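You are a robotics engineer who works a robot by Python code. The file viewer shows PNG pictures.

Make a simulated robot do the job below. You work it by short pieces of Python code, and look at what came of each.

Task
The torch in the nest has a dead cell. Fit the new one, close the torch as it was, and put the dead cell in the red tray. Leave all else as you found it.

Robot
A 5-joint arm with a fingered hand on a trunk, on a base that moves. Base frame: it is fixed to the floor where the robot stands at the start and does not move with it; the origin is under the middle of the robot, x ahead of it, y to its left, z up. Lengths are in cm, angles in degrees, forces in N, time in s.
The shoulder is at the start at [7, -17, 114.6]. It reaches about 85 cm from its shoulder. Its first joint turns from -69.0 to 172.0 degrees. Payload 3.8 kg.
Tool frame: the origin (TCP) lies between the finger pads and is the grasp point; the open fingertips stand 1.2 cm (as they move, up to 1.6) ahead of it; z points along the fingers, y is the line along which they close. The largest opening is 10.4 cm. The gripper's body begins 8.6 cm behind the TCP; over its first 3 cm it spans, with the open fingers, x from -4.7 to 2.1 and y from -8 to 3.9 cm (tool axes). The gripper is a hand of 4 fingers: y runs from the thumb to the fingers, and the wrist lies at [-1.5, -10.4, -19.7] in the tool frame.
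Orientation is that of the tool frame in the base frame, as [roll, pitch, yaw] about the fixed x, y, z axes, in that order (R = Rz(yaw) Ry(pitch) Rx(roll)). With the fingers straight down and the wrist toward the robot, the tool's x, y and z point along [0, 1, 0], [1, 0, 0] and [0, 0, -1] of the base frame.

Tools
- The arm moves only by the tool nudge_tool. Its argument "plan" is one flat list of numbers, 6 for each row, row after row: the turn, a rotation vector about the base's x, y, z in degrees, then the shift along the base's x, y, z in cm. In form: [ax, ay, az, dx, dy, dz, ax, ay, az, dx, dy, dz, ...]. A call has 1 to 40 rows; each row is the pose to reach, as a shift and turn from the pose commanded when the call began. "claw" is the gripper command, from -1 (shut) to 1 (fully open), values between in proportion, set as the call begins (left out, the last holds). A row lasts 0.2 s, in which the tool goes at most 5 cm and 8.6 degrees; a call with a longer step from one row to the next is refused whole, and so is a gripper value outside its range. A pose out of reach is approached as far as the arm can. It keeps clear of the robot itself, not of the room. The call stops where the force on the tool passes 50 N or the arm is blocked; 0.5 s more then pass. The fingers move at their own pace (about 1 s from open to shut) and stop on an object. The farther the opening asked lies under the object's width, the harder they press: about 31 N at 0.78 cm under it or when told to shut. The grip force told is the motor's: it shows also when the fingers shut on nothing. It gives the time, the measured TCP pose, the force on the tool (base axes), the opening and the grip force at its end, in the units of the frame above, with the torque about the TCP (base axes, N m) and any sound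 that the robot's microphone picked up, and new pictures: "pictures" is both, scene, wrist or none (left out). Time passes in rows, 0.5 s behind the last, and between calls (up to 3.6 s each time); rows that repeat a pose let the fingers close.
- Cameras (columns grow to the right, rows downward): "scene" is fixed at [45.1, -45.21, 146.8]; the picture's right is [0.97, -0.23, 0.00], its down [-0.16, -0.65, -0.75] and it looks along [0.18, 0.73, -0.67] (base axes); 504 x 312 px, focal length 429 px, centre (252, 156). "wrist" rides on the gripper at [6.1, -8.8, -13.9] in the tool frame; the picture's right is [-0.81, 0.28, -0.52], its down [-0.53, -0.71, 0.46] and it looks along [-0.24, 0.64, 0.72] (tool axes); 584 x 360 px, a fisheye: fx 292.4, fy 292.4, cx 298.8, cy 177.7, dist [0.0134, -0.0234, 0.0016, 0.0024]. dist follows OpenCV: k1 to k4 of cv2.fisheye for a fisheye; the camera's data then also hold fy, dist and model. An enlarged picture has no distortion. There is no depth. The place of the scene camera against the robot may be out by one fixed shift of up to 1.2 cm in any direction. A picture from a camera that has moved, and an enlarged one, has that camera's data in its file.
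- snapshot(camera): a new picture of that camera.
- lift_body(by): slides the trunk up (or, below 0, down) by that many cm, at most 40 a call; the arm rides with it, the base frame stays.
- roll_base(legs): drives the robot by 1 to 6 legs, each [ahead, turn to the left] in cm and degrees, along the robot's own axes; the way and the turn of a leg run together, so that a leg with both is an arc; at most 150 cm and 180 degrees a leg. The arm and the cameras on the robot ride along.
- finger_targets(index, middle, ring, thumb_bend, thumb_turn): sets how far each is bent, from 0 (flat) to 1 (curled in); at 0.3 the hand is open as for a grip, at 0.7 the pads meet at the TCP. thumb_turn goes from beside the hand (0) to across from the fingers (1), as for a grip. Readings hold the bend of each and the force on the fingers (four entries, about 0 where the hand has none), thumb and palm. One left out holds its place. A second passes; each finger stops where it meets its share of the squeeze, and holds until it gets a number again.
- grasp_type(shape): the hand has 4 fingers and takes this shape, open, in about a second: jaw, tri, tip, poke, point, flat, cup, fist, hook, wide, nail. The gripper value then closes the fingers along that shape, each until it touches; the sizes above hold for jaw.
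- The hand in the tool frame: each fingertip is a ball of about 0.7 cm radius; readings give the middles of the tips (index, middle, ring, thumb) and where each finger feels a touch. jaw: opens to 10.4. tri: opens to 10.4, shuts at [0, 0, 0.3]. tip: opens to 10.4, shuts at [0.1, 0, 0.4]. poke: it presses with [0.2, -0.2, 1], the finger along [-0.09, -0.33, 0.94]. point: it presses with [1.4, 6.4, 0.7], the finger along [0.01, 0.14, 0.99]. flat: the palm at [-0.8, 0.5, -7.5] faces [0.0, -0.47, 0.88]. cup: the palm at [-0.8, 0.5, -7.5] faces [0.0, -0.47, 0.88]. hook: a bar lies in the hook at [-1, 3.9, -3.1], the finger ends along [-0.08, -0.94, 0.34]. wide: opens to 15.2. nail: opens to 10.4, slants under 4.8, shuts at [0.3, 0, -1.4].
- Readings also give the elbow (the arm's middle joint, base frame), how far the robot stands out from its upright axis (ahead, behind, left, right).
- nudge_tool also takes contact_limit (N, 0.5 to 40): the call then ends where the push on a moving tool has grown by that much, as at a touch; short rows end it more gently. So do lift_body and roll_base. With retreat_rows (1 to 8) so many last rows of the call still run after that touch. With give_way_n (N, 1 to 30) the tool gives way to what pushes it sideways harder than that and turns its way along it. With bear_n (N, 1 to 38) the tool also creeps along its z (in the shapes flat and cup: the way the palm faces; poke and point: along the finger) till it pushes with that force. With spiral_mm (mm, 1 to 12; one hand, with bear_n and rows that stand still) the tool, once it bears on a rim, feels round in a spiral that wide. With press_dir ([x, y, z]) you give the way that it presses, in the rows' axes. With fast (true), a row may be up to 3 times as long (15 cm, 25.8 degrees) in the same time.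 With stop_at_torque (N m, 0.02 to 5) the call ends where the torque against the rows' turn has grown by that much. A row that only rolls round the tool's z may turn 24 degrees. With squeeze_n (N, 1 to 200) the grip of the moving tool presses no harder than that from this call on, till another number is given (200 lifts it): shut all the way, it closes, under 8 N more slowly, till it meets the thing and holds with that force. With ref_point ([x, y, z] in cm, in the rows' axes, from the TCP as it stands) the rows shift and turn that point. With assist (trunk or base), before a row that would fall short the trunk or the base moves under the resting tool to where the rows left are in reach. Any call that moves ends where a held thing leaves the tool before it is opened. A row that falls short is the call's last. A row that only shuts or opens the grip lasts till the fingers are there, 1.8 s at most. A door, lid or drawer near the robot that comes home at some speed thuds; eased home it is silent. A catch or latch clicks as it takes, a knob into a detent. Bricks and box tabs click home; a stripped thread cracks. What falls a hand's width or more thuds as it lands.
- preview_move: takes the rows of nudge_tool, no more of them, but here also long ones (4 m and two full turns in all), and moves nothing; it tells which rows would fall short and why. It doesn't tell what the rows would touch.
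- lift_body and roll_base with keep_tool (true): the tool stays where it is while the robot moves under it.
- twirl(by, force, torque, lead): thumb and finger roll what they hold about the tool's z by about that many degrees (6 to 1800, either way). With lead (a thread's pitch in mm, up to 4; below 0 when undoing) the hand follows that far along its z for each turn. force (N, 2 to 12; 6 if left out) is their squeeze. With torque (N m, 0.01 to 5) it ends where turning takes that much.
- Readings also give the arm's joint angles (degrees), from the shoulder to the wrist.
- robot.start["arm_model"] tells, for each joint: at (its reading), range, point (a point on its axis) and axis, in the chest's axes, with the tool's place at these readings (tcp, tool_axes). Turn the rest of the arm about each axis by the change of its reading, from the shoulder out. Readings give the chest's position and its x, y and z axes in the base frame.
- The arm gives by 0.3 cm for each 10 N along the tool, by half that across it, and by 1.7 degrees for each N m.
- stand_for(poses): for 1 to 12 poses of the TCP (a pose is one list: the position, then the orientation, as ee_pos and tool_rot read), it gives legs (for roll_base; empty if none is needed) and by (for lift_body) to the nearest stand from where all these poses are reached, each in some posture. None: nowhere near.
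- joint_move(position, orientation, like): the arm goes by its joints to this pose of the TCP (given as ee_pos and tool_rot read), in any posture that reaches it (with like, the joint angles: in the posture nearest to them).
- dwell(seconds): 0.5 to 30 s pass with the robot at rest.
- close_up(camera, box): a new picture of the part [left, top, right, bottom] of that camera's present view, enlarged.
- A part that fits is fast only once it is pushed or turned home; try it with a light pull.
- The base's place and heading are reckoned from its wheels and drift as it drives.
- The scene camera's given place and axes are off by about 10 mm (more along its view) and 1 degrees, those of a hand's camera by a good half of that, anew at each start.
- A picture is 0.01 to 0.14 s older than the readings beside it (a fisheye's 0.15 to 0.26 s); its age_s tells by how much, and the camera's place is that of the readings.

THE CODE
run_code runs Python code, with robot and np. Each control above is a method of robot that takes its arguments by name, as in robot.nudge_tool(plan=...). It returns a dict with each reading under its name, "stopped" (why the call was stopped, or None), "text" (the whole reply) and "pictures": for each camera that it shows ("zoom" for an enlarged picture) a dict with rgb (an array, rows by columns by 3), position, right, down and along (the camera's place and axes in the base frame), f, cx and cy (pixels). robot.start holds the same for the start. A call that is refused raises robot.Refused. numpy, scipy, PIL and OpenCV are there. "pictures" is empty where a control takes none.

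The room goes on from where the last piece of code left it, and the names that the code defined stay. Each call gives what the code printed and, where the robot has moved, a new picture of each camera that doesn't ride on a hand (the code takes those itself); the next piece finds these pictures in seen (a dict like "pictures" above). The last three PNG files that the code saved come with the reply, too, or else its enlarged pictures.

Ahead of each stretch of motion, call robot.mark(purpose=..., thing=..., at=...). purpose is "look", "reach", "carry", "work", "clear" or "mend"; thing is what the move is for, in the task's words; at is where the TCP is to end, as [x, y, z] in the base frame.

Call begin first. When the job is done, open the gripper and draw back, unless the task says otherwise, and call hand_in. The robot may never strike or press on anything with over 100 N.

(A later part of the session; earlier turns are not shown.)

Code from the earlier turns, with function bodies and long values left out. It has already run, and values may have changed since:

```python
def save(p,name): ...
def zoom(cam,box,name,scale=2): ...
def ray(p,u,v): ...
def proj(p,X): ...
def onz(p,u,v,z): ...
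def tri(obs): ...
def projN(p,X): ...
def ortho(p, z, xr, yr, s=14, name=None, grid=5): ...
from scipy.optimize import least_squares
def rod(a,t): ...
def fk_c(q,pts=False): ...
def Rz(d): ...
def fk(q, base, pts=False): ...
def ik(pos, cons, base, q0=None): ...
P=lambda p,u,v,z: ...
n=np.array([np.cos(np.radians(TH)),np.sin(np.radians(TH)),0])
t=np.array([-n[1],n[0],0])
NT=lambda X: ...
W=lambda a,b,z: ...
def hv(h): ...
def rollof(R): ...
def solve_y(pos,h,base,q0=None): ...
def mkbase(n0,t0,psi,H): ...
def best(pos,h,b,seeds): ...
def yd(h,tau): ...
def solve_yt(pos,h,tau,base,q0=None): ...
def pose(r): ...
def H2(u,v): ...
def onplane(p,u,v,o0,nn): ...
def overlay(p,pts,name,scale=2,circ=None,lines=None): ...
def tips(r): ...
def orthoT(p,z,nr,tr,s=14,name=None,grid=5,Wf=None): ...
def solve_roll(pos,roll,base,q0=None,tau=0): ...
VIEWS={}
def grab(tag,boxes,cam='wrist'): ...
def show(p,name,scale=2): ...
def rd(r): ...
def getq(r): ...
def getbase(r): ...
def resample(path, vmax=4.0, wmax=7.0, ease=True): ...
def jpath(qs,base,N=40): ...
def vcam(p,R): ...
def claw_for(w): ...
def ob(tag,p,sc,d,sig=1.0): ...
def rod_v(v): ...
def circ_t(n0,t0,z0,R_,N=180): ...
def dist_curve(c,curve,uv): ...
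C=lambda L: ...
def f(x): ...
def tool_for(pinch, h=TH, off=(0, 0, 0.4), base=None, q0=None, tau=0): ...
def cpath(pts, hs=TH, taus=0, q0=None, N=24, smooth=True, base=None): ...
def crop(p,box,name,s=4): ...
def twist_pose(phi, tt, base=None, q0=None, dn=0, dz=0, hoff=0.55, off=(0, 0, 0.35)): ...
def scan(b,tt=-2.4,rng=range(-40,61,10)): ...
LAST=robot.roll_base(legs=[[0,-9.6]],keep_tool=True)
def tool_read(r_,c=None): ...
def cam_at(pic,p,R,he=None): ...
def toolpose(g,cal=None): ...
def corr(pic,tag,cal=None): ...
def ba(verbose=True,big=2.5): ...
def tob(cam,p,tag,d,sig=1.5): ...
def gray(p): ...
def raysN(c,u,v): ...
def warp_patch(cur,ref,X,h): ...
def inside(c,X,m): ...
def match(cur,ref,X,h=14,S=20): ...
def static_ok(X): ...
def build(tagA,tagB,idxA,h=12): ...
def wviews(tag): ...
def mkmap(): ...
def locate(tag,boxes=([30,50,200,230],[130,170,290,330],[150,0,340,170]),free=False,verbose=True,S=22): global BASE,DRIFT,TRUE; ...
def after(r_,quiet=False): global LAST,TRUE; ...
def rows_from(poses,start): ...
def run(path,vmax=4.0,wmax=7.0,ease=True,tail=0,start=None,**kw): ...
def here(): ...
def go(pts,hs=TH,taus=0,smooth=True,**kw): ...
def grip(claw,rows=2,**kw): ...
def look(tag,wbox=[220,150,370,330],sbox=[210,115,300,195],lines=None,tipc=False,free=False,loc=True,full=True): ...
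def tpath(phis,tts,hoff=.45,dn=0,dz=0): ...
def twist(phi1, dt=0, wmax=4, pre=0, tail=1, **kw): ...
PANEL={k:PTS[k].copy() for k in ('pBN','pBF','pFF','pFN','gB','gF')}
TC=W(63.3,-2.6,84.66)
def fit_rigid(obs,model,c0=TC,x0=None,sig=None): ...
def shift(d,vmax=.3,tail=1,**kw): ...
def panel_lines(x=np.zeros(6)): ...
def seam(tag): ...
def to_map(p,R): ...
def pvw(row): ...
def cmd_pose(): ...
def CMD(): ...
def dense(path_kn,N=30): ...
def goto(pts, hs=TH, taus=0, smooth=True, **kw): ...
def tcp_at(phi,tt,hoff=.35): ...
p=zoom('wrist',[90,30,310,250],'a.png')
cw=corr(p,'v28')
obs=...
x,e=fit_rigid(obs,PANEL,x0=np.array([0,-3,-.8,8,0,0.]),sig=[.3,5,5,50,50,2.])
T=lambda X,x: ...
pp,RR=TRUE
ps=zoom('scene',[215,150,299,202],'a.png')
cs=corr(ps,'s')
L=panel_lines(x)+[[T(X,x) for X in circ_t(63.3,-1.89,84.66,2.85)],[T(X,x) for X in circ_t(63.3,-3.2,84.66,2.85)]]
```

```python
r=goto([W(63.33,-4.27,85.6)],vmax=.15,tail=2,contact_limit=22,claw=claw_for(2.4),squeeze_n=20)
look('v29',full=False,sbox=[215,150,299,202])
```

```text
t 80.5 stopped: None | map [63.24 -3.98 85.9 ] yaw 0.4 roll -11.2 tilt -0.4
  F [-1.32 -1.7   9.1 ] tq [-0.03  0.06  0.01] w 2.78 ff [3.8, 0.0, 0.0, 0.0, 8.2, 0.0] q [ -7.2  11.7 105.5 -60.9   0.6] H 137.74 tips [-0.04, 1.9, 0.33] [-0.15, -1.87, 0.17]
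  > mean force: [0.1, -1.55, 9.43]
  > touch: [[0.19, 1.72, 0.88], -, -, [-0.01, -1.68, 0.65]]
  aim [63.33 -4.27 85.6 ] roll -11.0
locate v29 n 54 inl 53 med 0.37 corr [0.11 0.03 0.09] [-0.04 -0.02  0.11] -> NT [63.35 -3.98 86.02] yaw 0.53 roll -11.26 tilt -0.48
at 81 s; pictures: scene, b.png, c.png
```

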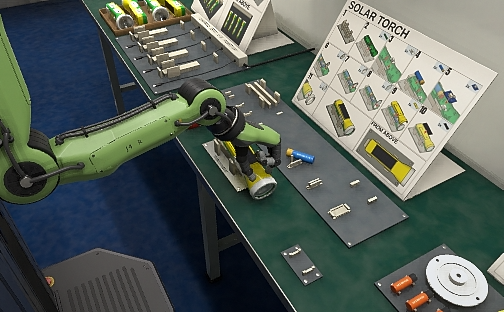

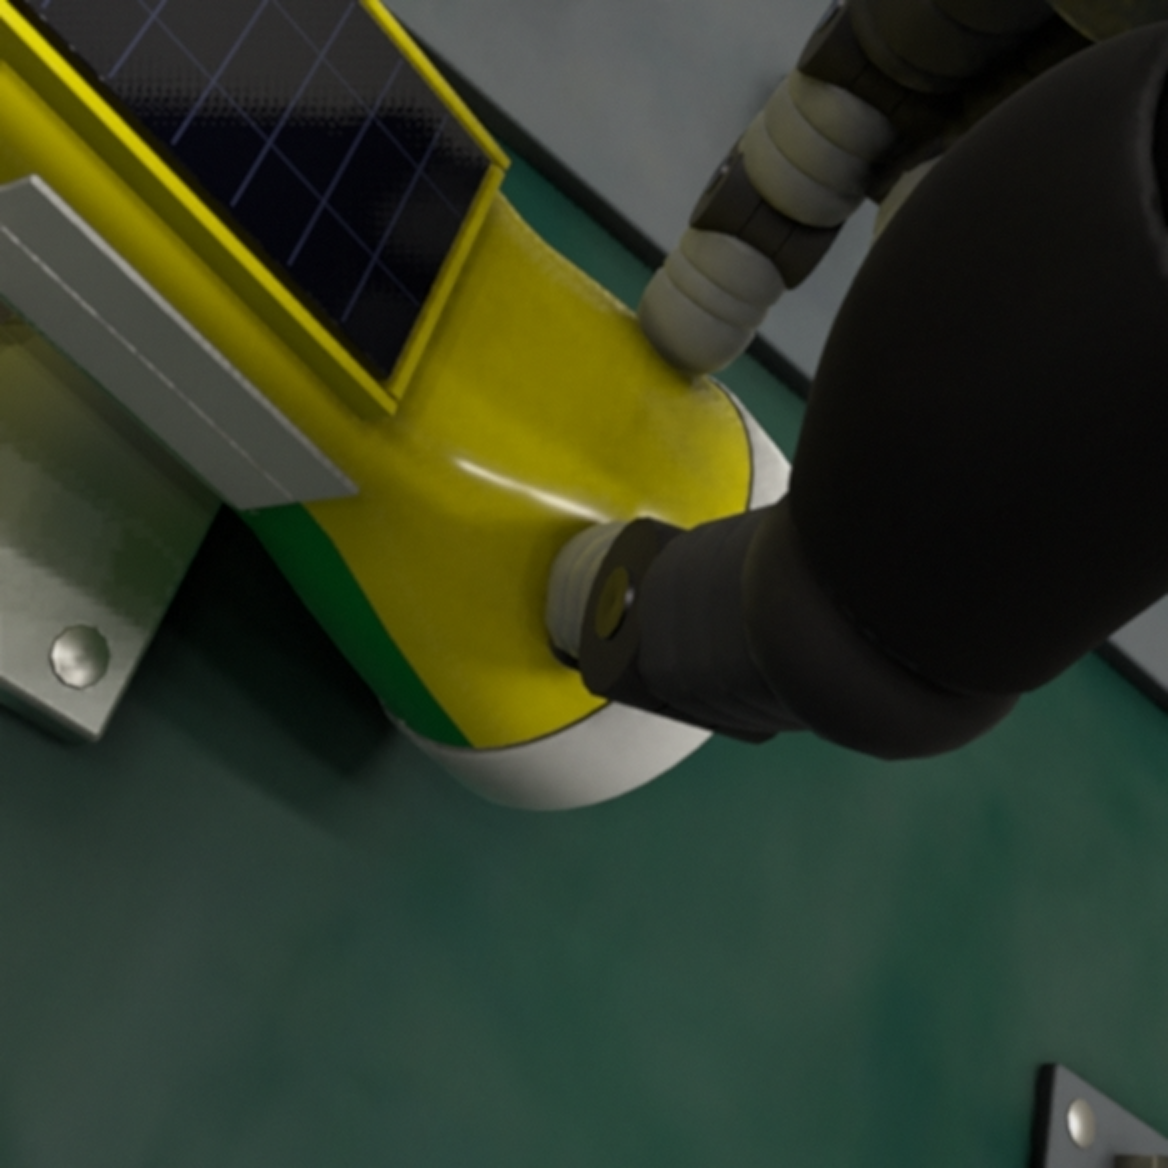

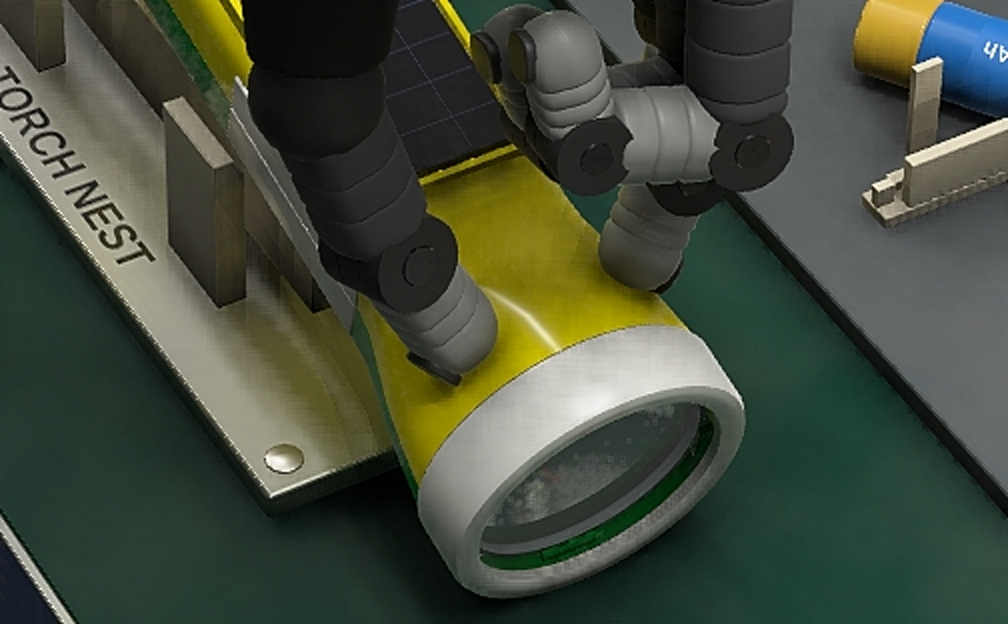

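```python
r=goto([W(63.33,-4.45,84.95)],vmax=.18,tail=2,contact_limit=18)
look('v30',full=False,sbox=[215,150,299,202])
```

```text
t 82.3 stopped: None | map [63.41 -4.18 85.86] yaw 0.3 roll -11.4 tilt -0.6
  F [-2.44  3.82 19.2 ] tq [ 0.02  0.16 -0.03] w 2.97 ff [6.1, 0.0, 0.0, 0.0, 13.7, 0.0] q [ -6.8  12.  104.7 -60.4   0.9] H 137.83 tips [0.03, 1.81, 0.33] [-0.08, -1.98, 0.19]
  > mean force: [-2.72, 1.68, 18.55]
  > touch: [[0.22, 1.85, 0.87], -, -, [0.07, -1.7, 0.69]]
  aim [63.33 -4.45 84.95] roll -11.1
locate v30 n 48 inl 46 med 0.39 corr [ 0.07 -0.05  0.06] [-0.05 -0.06  0.06] -> NT [63.47 -4.24 85.93] yaw 0.31 roll -11.50 tilt -0.65
at 82 s; pictures: scene, b.png, c.png
```

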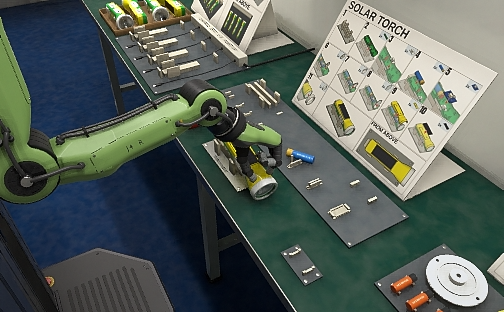

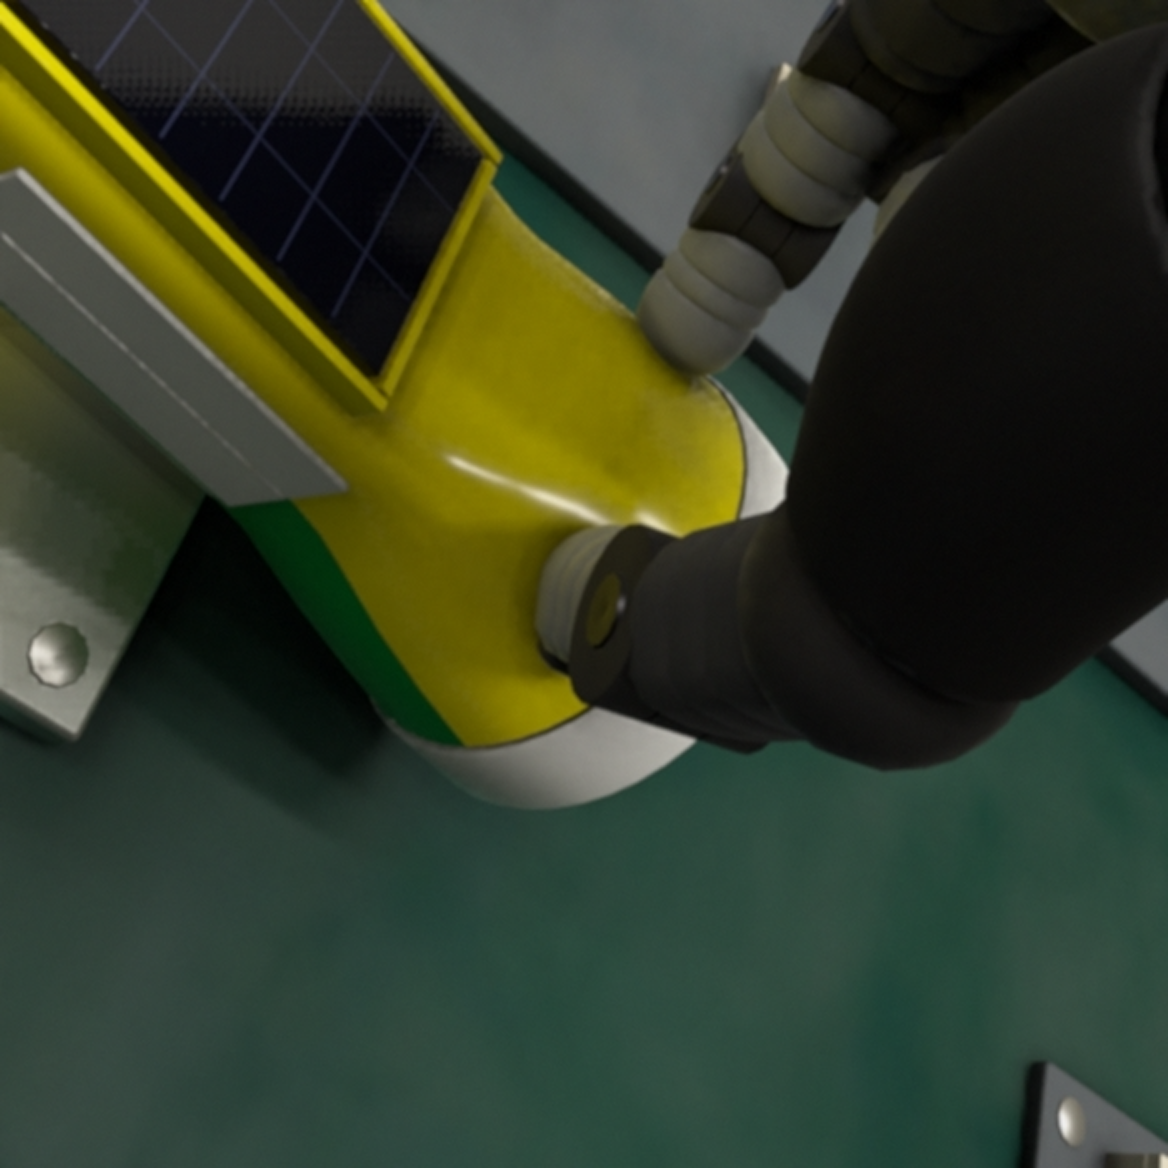

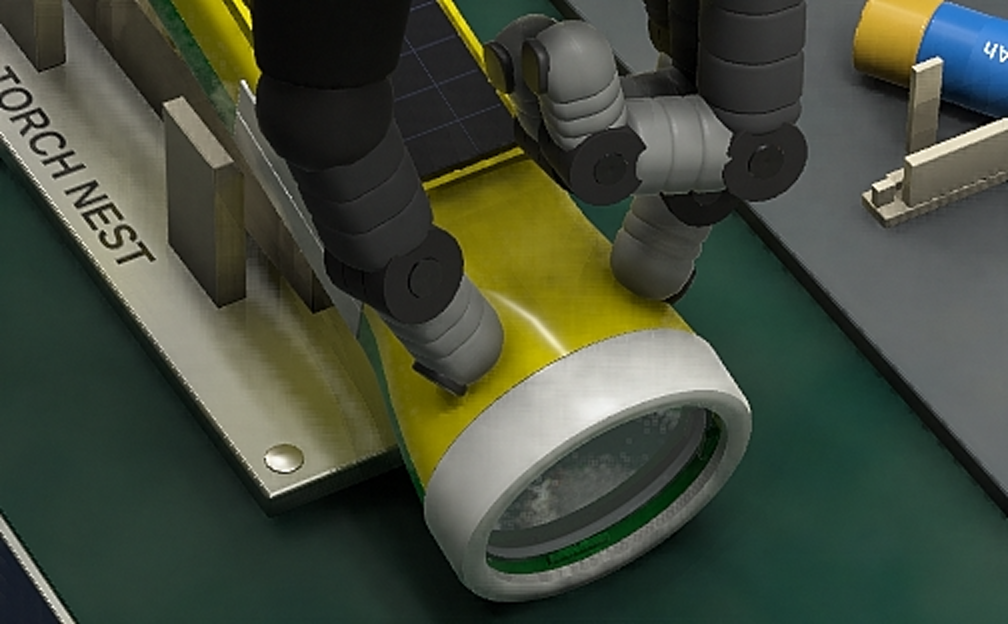

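```python
robot.mark(purpose='work',thing='torch body (draw it back out of the ring)',at=[float(x) for x in W(63.33,-3.7,85.9)])
r=goto([W(63.33,-3.75,84.75)],vmax=.2,tail=2)
look('v31',full=False,sbox=[215,150,299,202])
```

```text
t 84.0 stopped: None | map [63.42 -3.86 85.91] yaw 1.0 roll -11.4 tilt -0.9
  F [-1.15 -6.54 20.7 ] tq [-0.08  0.16 -0.09] w 2.94 ff [7.5, 0.0, 0.0, 0.0, 14.6, 0.0] q [ -7.   11.4 104.8 -59.8  -0.1] H 138.02 tips [0.01, 1.89, 0.31] [-0.32, -2.01, 0.15]
  > mean force: [-0.27, -5.73, 20.71]
  > touch: [[0.06, 1.7, 0.79], -, -, [-0.24, -1.77, 0.66]]
  aim [63.33 -3.75 84.75] roll -10.3
locate v31 n 51 inl 50 med 0.36 corr [ 0.04 -0.05  0.04] [-0.03 -0.01  0.1 ] -> NT [63.51 -3.87 85.88] yaw 1.08 roll -11.45 tilt -0.97
at 84 s; pictures: scene, b.png, c.png
```

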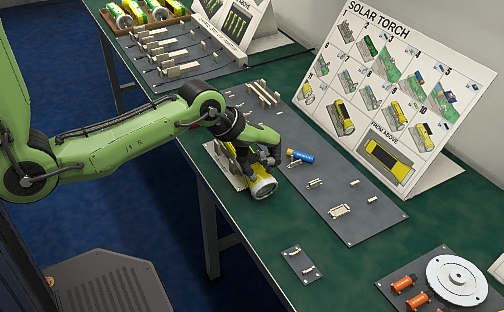

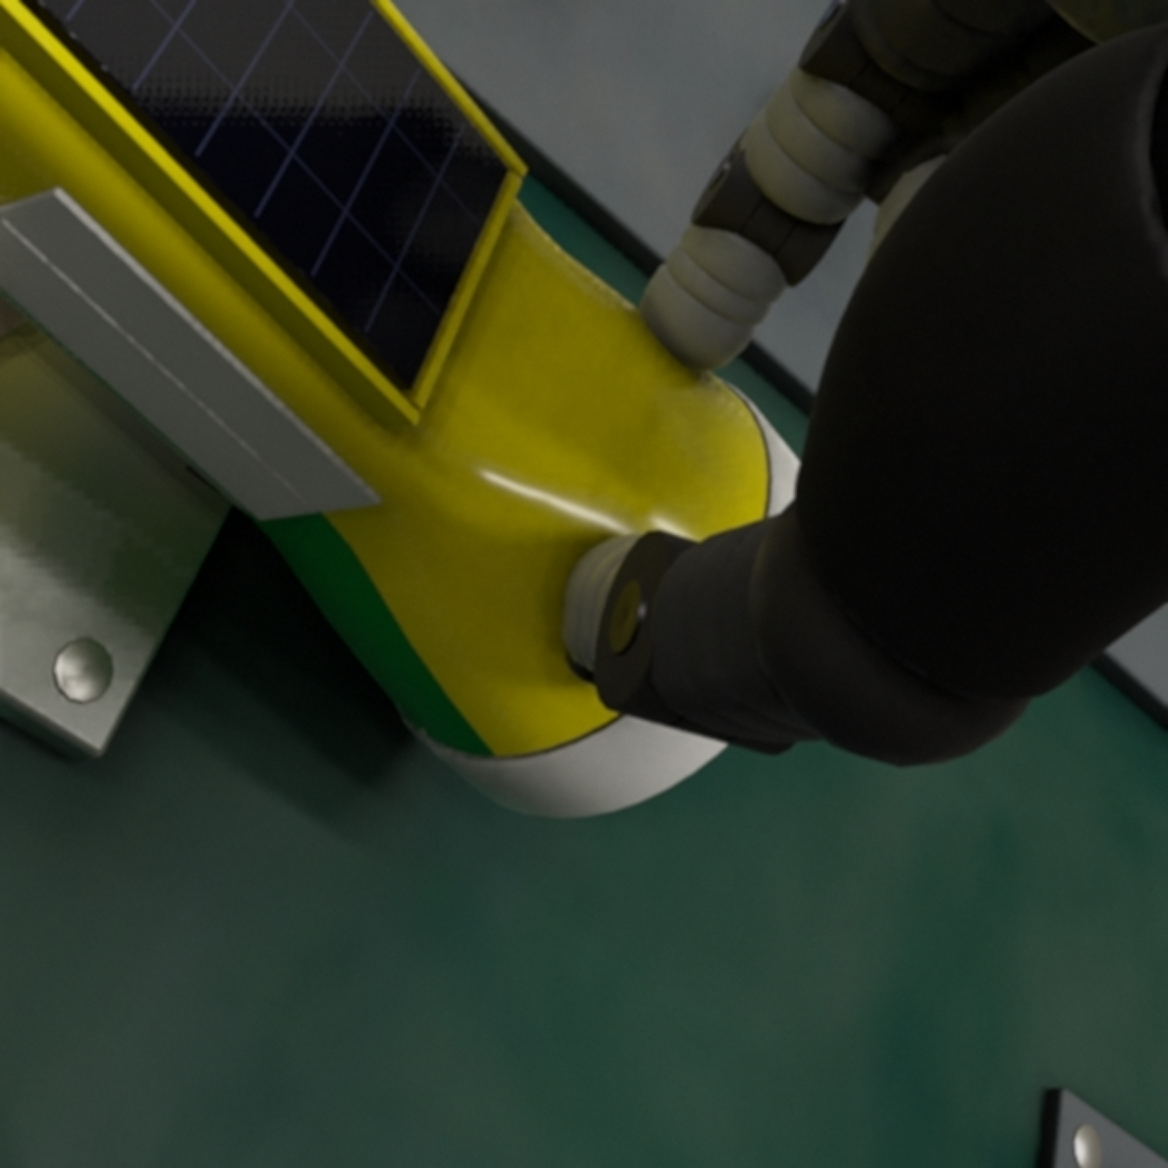

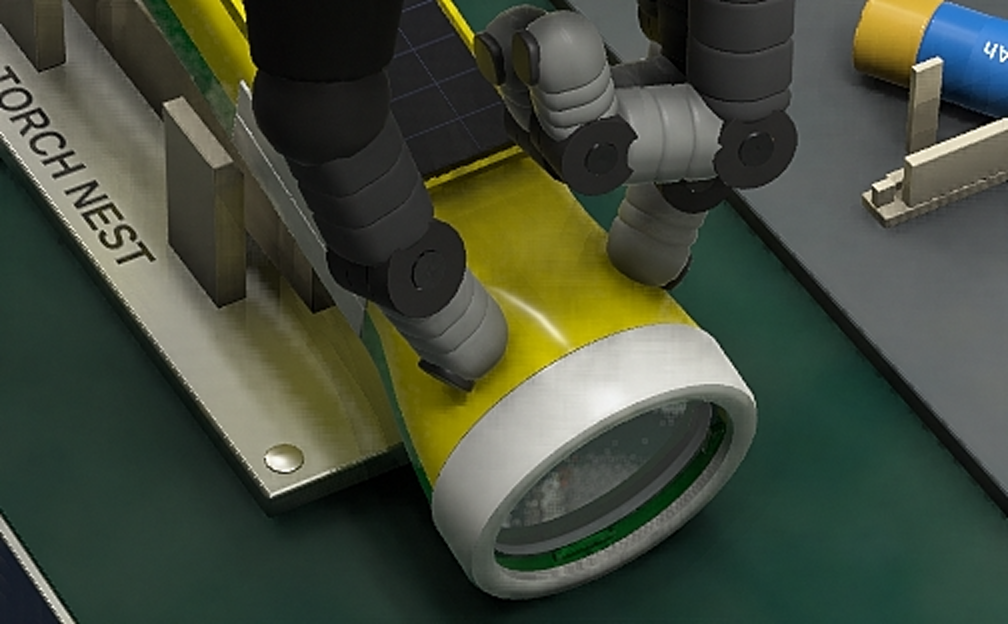

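```python
r=goto([W(63.25,-3.15,84.5)],vmax=.2,tail=2)
look('v32',full=False,sbox=[215,150,299,202])
```

```text
t 85.5 stopped: None | map [63.4  -3.38 85.43] yaw 0.2 roll -10.3 tilt -0.6
  F [-0.05 -5.6  17.9 ] tq [-0.13  0.07  0.  ] w 2.94 ff [8.0, 0.1, 0.1, 0.0, 11.5, 0.0] q [ -6.8  10.8 104.3 -59.9   0.7] H 137.77 tips [0.0, 2.11, 0.28] [-0.59, -2.07, 0.21]
  > mean force: [1.82, -5.42, 17.79]
  > touch: [[-0.09, 2.07, 0.9], -, -, [-0.66, -2.02, 0.71]]
  > heard: pop
  aim [63.25 -3.15 84.5 ] roll -9.6
locate v32 n 51 inl 51 med 0.39 corr [ 0.1  -0.07  0.05] [-0.05  0.    0.1 ] -> NT [63.52 -3.39 85.49] yaw 0.28 roll -10.31 tilt -0.62
at 86 s; pictures: scene, b.png, c.png
```

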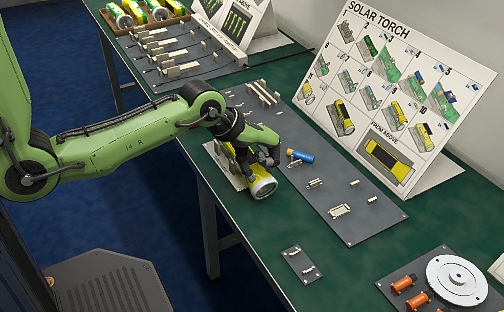

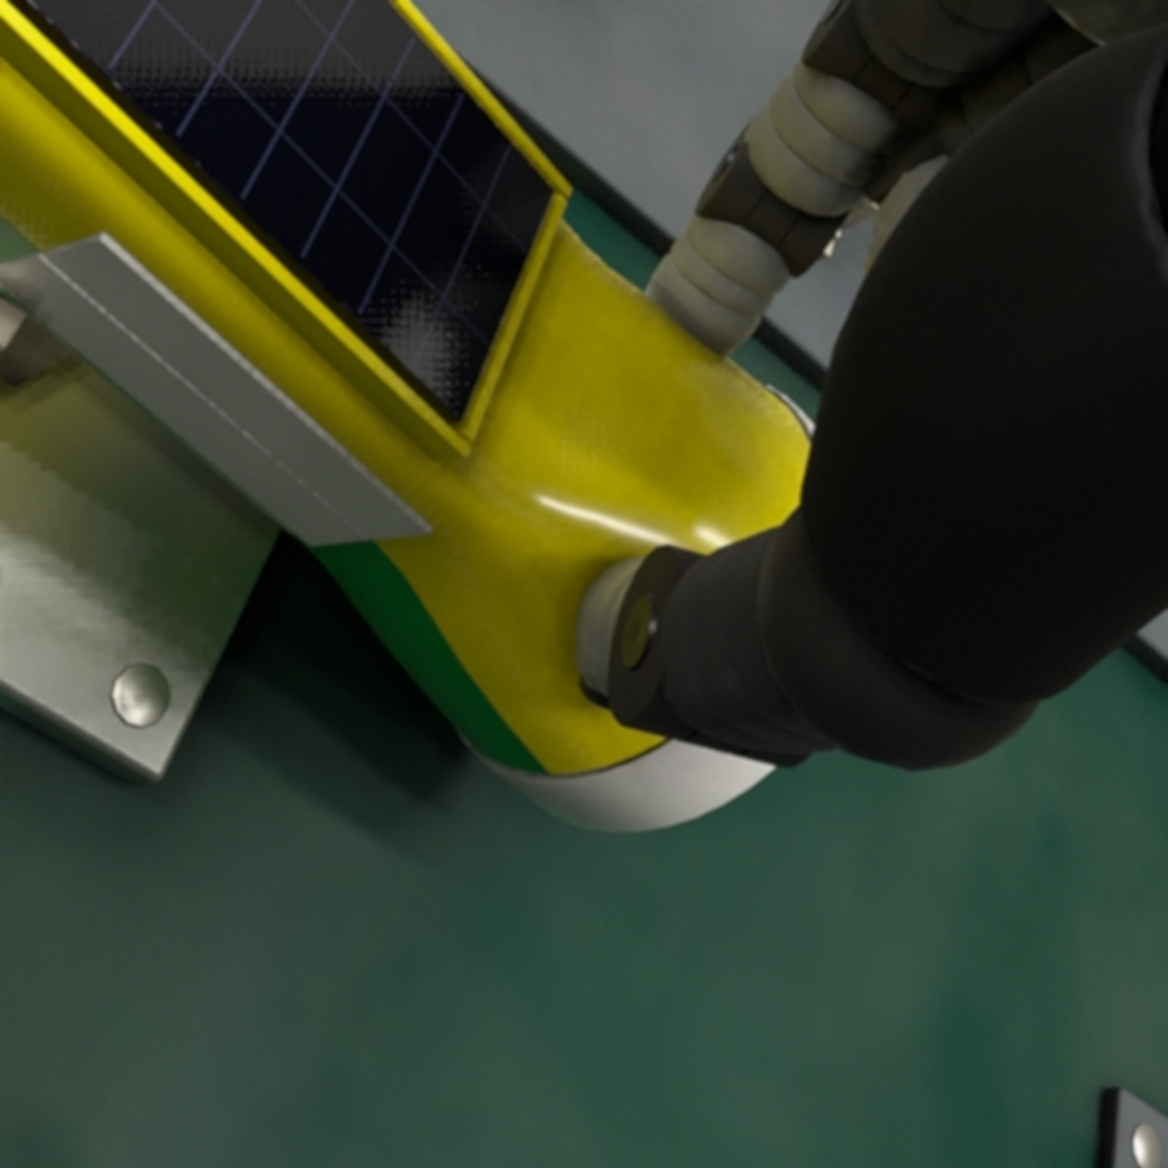

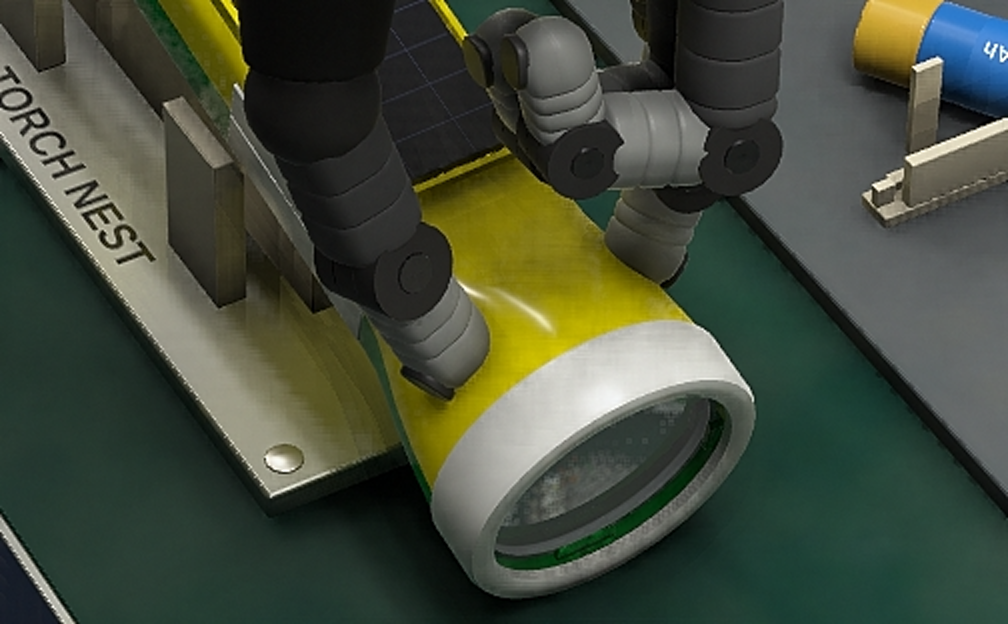

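```python
a=zoom('wrist',[265,235,335,305],'a.png'); b=zoom('scene',[243,172,285,202],'b.png')
```

```text
at 86 s; pictures: a.png, b.png
```

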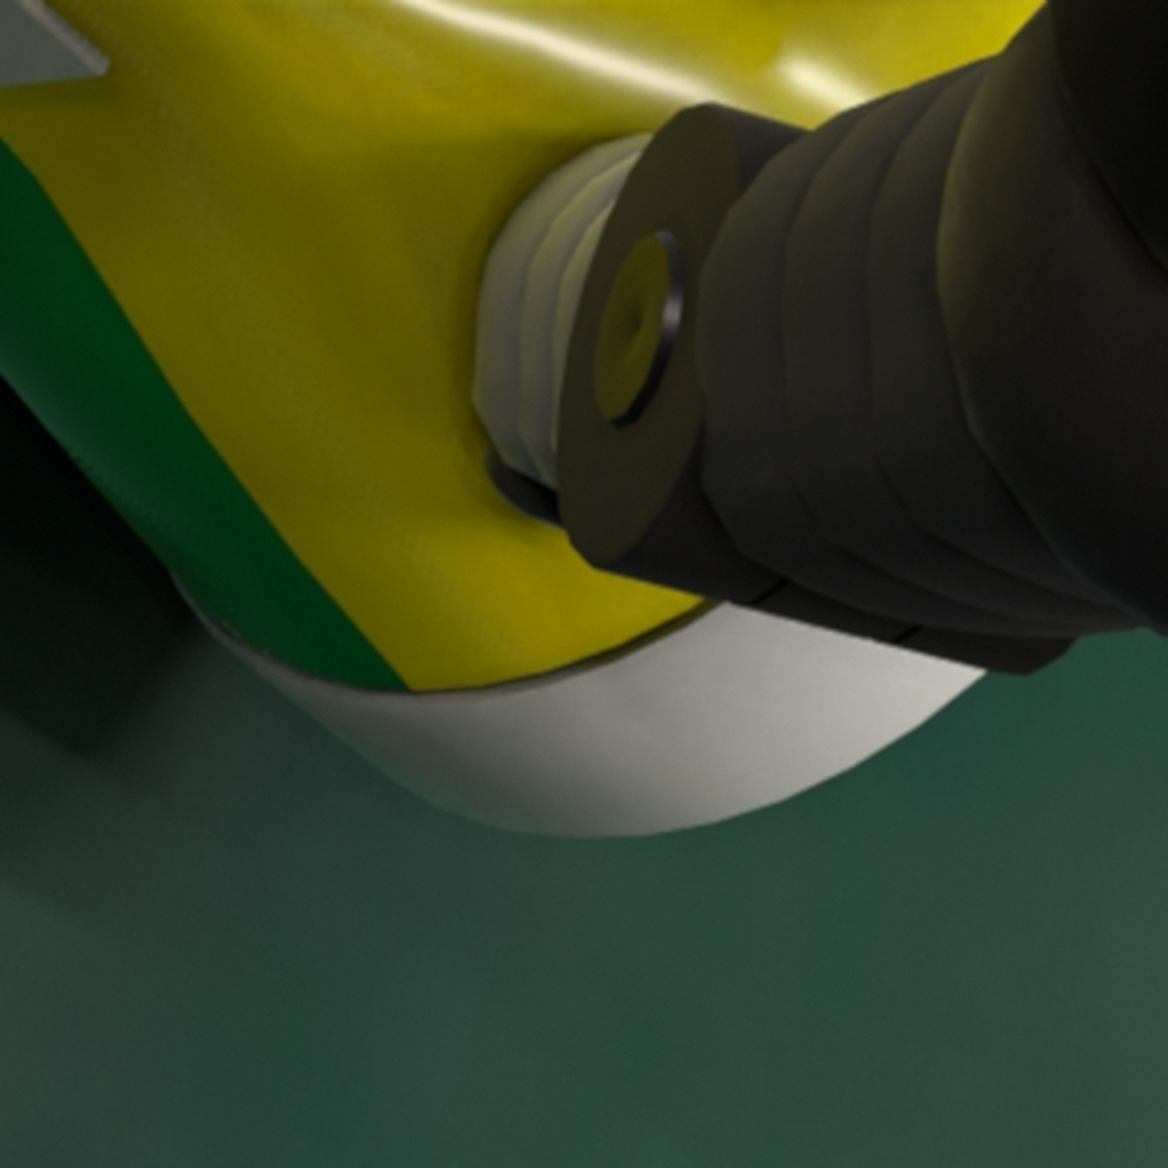

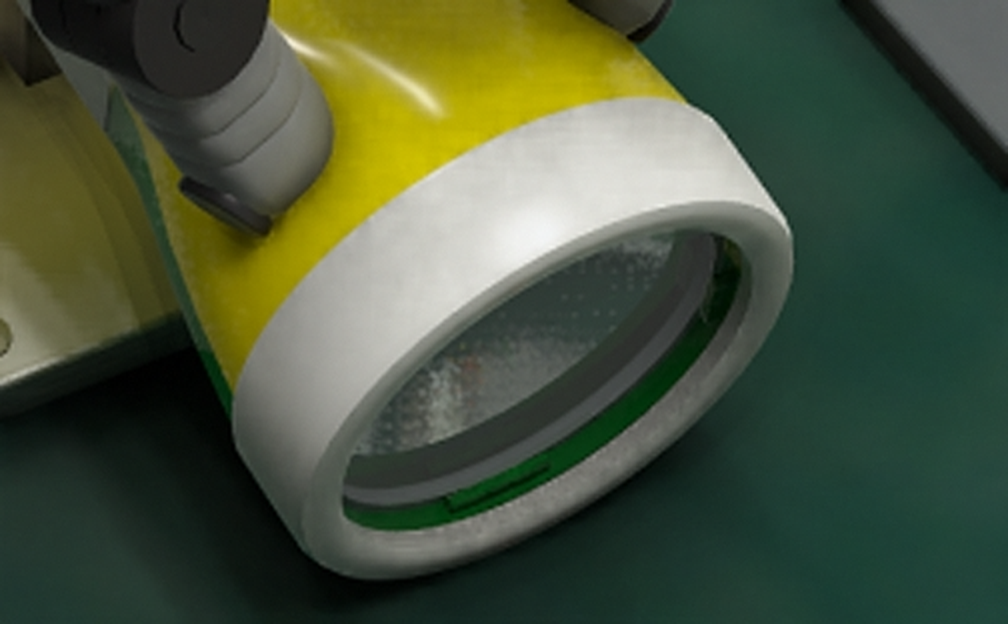

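```python
robot.mark(purpose='clear',thing='torch head (let it settle)',at=[float(x) for x in W(63.35,-2.7,87.6)])
r=goto([W(63.33,-3.1,85.6),W(63.33,-2.88,86.2),W(63.33,-2.66,86.8),W(63.33,-2.7,87.6)],vmax=.4,tail=1)
look('v33',sbox=[215,150,299,202])
```

```text
t 88.2 stopped: stopped in row 11: the held thing left the tool; the commanded pose is now the measured one | map [63.41 -2.7  87.63] yaw -0.0 roll -9.9 tilt -0.4
  F [-0.15  0.56  0.3 ] tq [-0.03 -0.02  0.  ] w 2.25 ff [0.1, 0.1, 0.1, 0.0, 0.1, 0.0] q [ -6.9  10.5 109.  -64.7   0.8] H 137.88 tips [0.01, 1.91, 0.37] [0.02, -2.09, 0.32]
  > stopped in row 11: the held thing left the tool; the commanded pose is now the measured one
  aim [63.33 -2.7  87.6 ] roll -9.7
locate v33 n 63 inl 63 med 0.25 corr [0.02 0.01 0.03] [-0.03 -0.04  0.15] -> NT [63.4  -2.69 87.63] yaw 0.16 roll -9.92 tilt -0.44
at 88 s; pictures: scene, a.png, b.png, c.png
```

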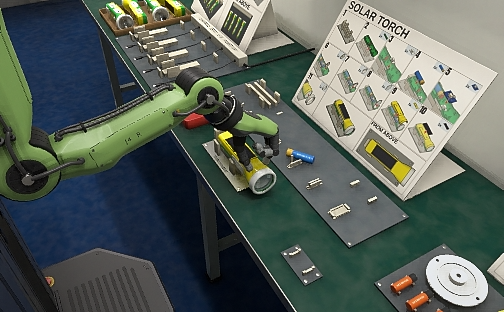

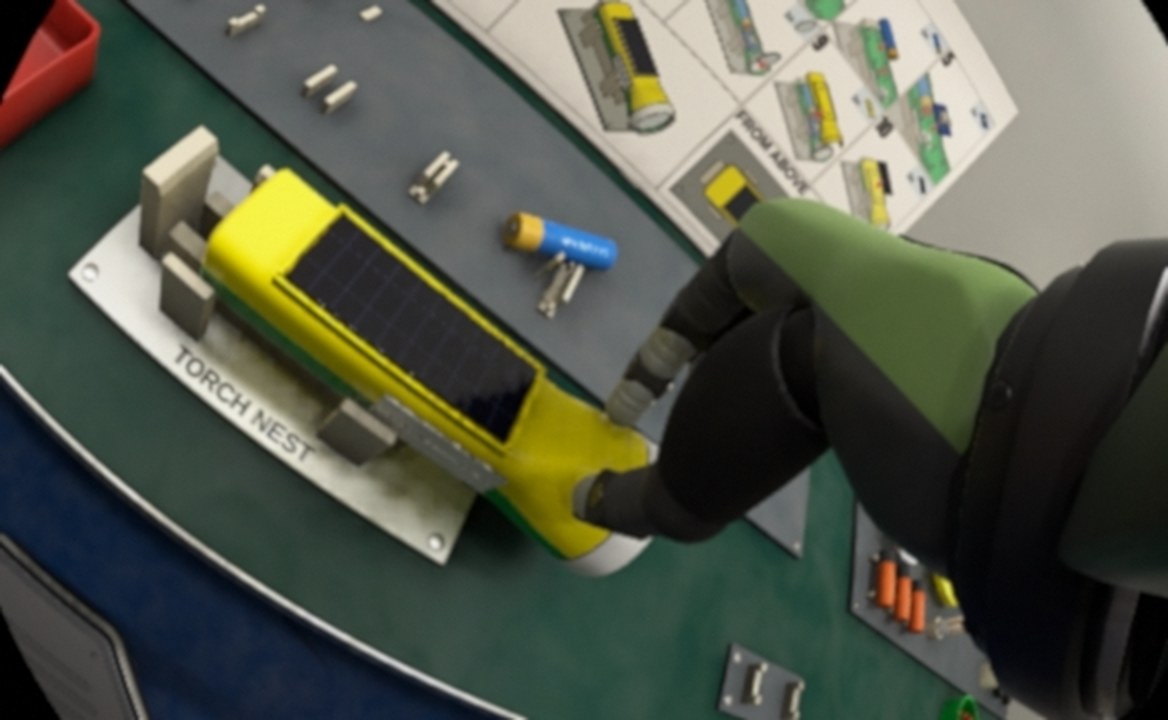

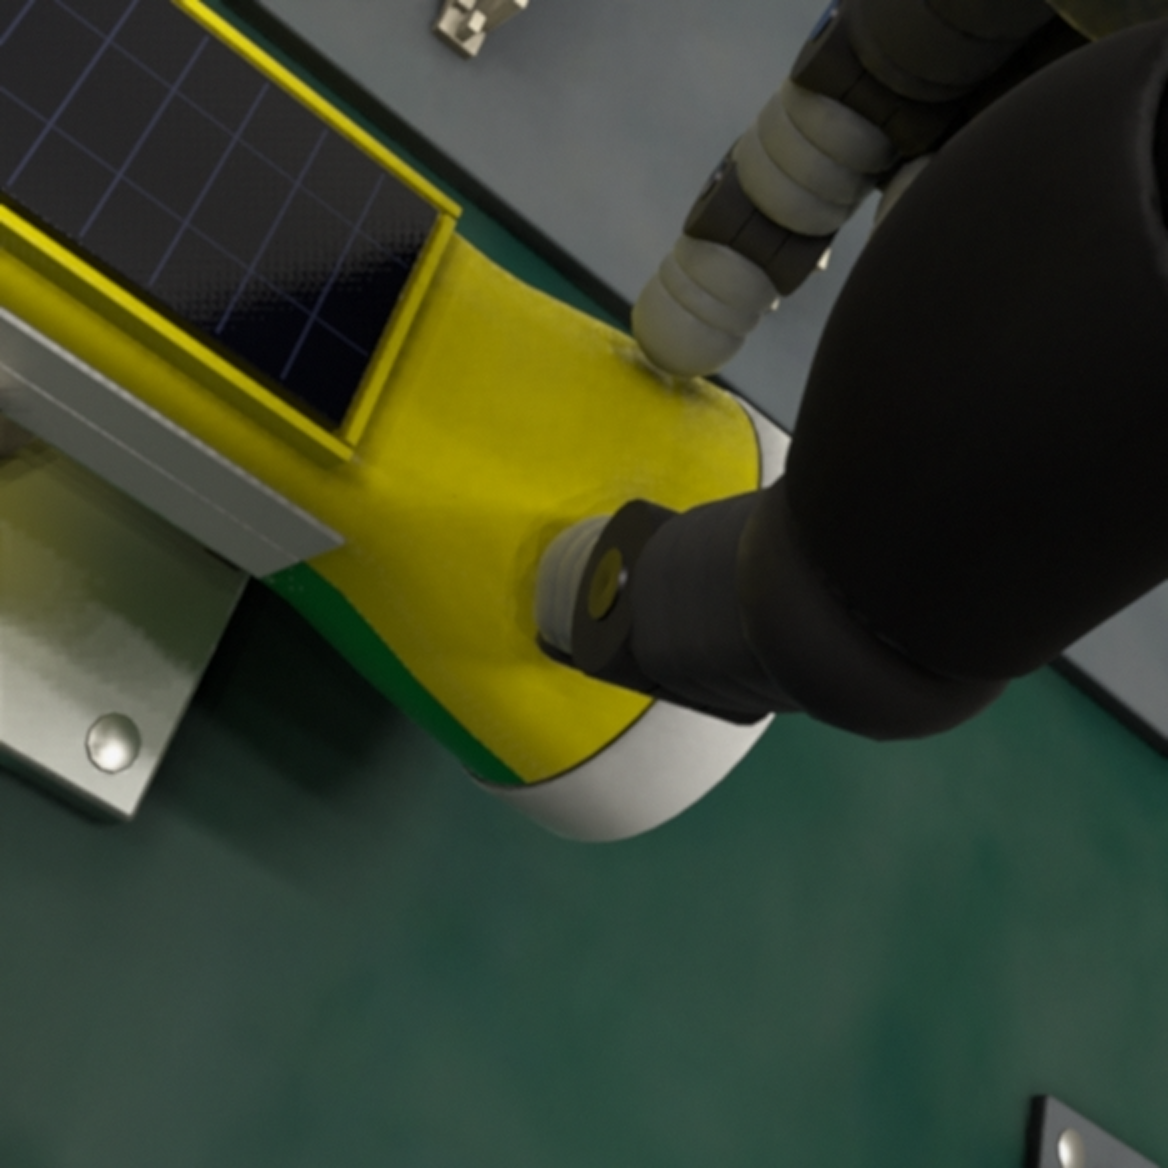

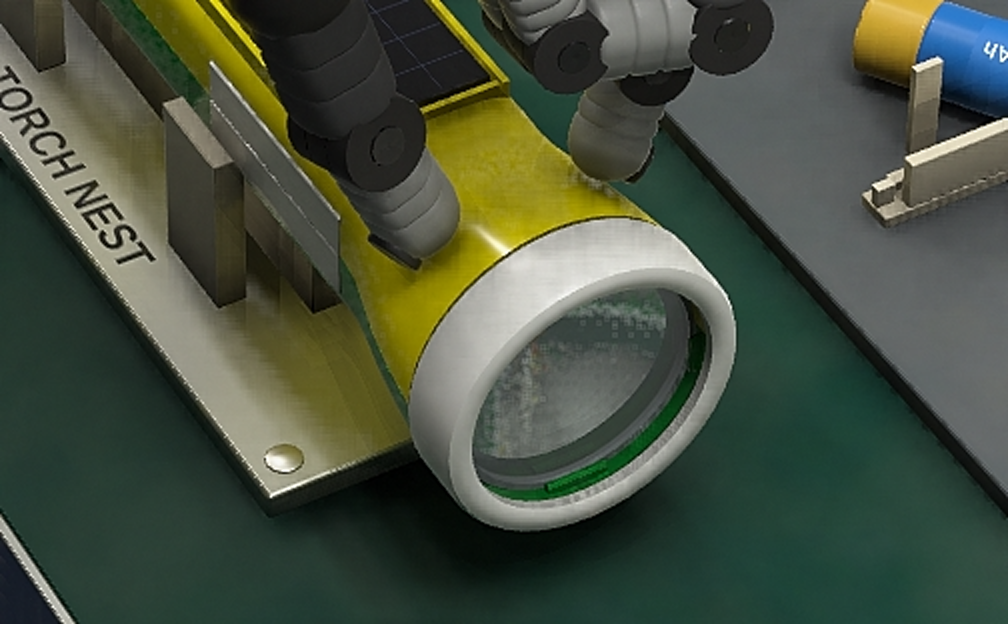

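```python
cw=corr(VIEWS['v33'][0],'v33'); cs=corr(VIEWS['v33'][1],'s')
uw=np.array([H2(*p) for p in [(757,435),(761,470),(650,708),(600,751),(530,784),(490,787)]])
us=np.array([H2(*p) for p in [(412,395),(440,322),(500,262),(560,227),(620,218),(655,225)]])
def f(x): 
    C=circ_t(x[0],x[1],x[2],2.85); return np.r_[dist_curve(cw,C,uw),dist_curve(cs,C,us),(x[2]-84.66)/.1]
s=least_squares(f,[63.3,-4.7,84.66]); print(s.x,s.fun)
RC=s.x
L=[circ_t(*RC,2.85),circ_t(RC[0],RC[1]-1.25,RC[2],2.85)]
overlay(cw,[],'b.png',lines=L+panel_lines(np.array([0,RC[1]+1.89,0,0,0,0]))); overlay(cs,[],'c.png',lines=L+panel_lines(np.array([0,RC[1]+1.89,0,0,0,0])))
for tt in (-5.4,-9,-12):
  for z in (85.4,83.8):
    q,p_,R_,e=tool_for(W(63.35,tt,z),off=(0,0,.35),q0=getq(LAST)); print(tt,z,NT(p_),rollof(R_),q,e)
```

```text
[63.27 -4.44 84.59] [ 0.33  0.26 -0.5   0.14  0.65 -1.35 -1.59  0.02 -0.16  0.99  0.12  0.25
 -0.72]
-5.4 85.4 [63.35 -5.33 85.74] -12.199035858949141 [ -6.74  12.92 104.42 -60.71   1.07] 1.273542911435955e-14
-5.4 83.8 [63.35 -5.33 84.14] -11.826411571431551 [ -6.74  12.51 101.26 -57.54   1.01] 1.6576831338653244e-14
-9 85.4 [63.35 -8.9  85.74] -15.935525932766915 [ -6.83  17.08 102.88 -59.15   1.71] 4.615581249819732e-14
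-9 83.8 [63.35 -8.91 84.14] -15.453167074408507 [ -6.76  16.52  99.7  -56.03   1.6 ] 3.153267905147607e-14
-12 85.4 [ 63.35 -11.89  85.73] -18.940189966069106 [ -6.9   20.42 101.22 -57.5    2.22] 2.1061240039919547e-14
-12 83.8 [ 63.35 -11.89  84.13] -18.37612039799217 [ -6.74  19.74  98.01 -54.42   2.06] 4.7133777016904726e-14
at 88 s; pictures: b.png, c.png
```

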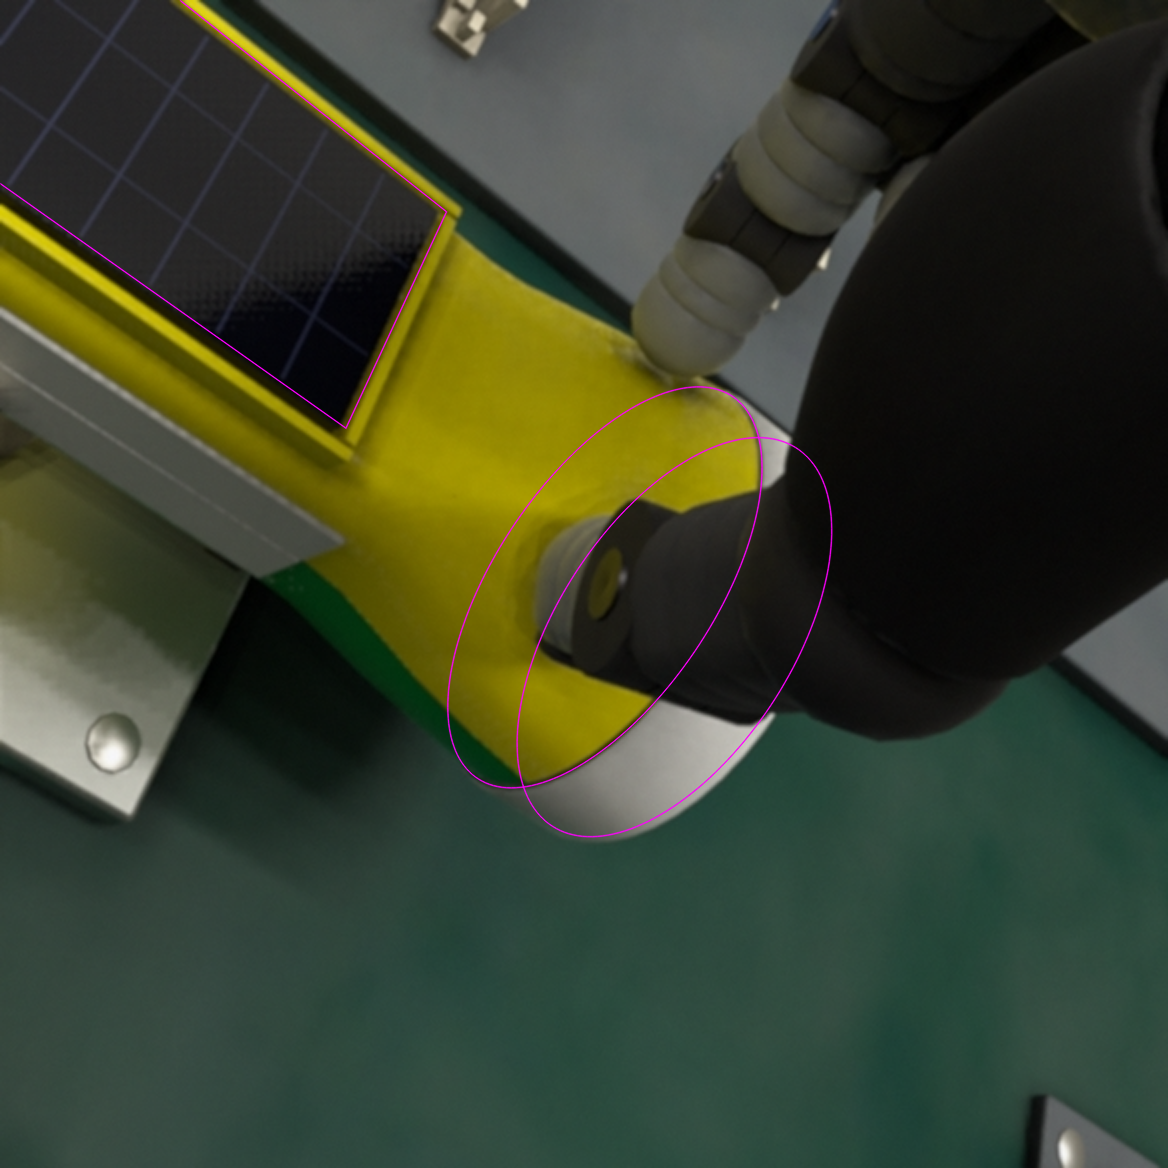

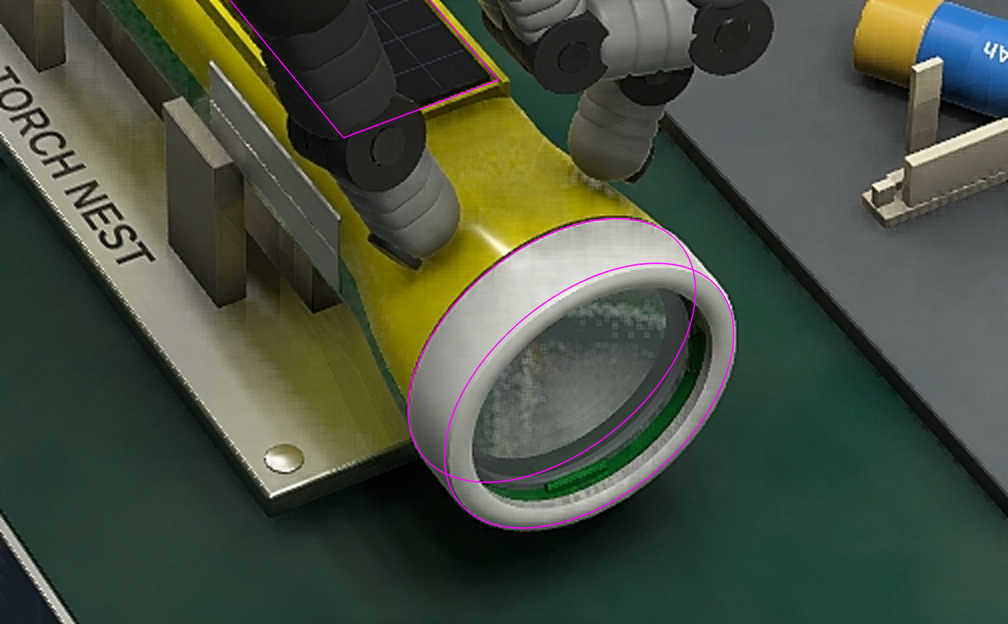

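```python
q,P,R_,e=tool_for(W(63.27,-5.2,84.98),off=(0,0,.35),q0=getq(LAST)); print(NT(P),rollof(R_))
robot.mark(purpose='reach',thing='torch ring',at=[float(x) for x in P])
r=goto([P+W(0.05,1.3,2.5),P+W(0,0.15,1.7),P],vmax=.7,tail=1,claw=claw_for(7.0),contact_limit=5)
look('v34',sbox=[215,150,299,202],tipc=True,full=False)
pp,RR=TRUE
for i in (0,3): print(NT(pp+RR@np.array(LAST['fingertips'][i])))
```

```text
[63.27 -5.13 85.32] -11.889619083683797
t 90.7 stopped: None | map [63.29 -4.94 85.28] yaw 0.2 roll -12.1 tilt 0.5
  F [-1.18  0.23 -0.1 ] tq [-0.01  0.    0.03] w 7.13 ff [0.0, 0.0, 0.1, 0.0, 0.0, 0.0] q [ -7.   12.6 104.  -60.4   0.8] H 137.88 tips [0.0, 4.21, 0.45] [0.0, -4.31, 0.35]
  aim [63.27 -5.13 85.32] roll -11.9
locate v34 n 45 inl 43 med 0.31 corr [-0.01 -0.08  0.04] [-0.02  0.01  0.1 ] -> NT [63.23 -5.   85.3 ] yaw 0.34 roll -12.07 tilt 0.46
[67.44 -5.07 84.82]
[58.92 -5.09 84.99]
at 91 s; pictures: scene, b.png, c.png
```

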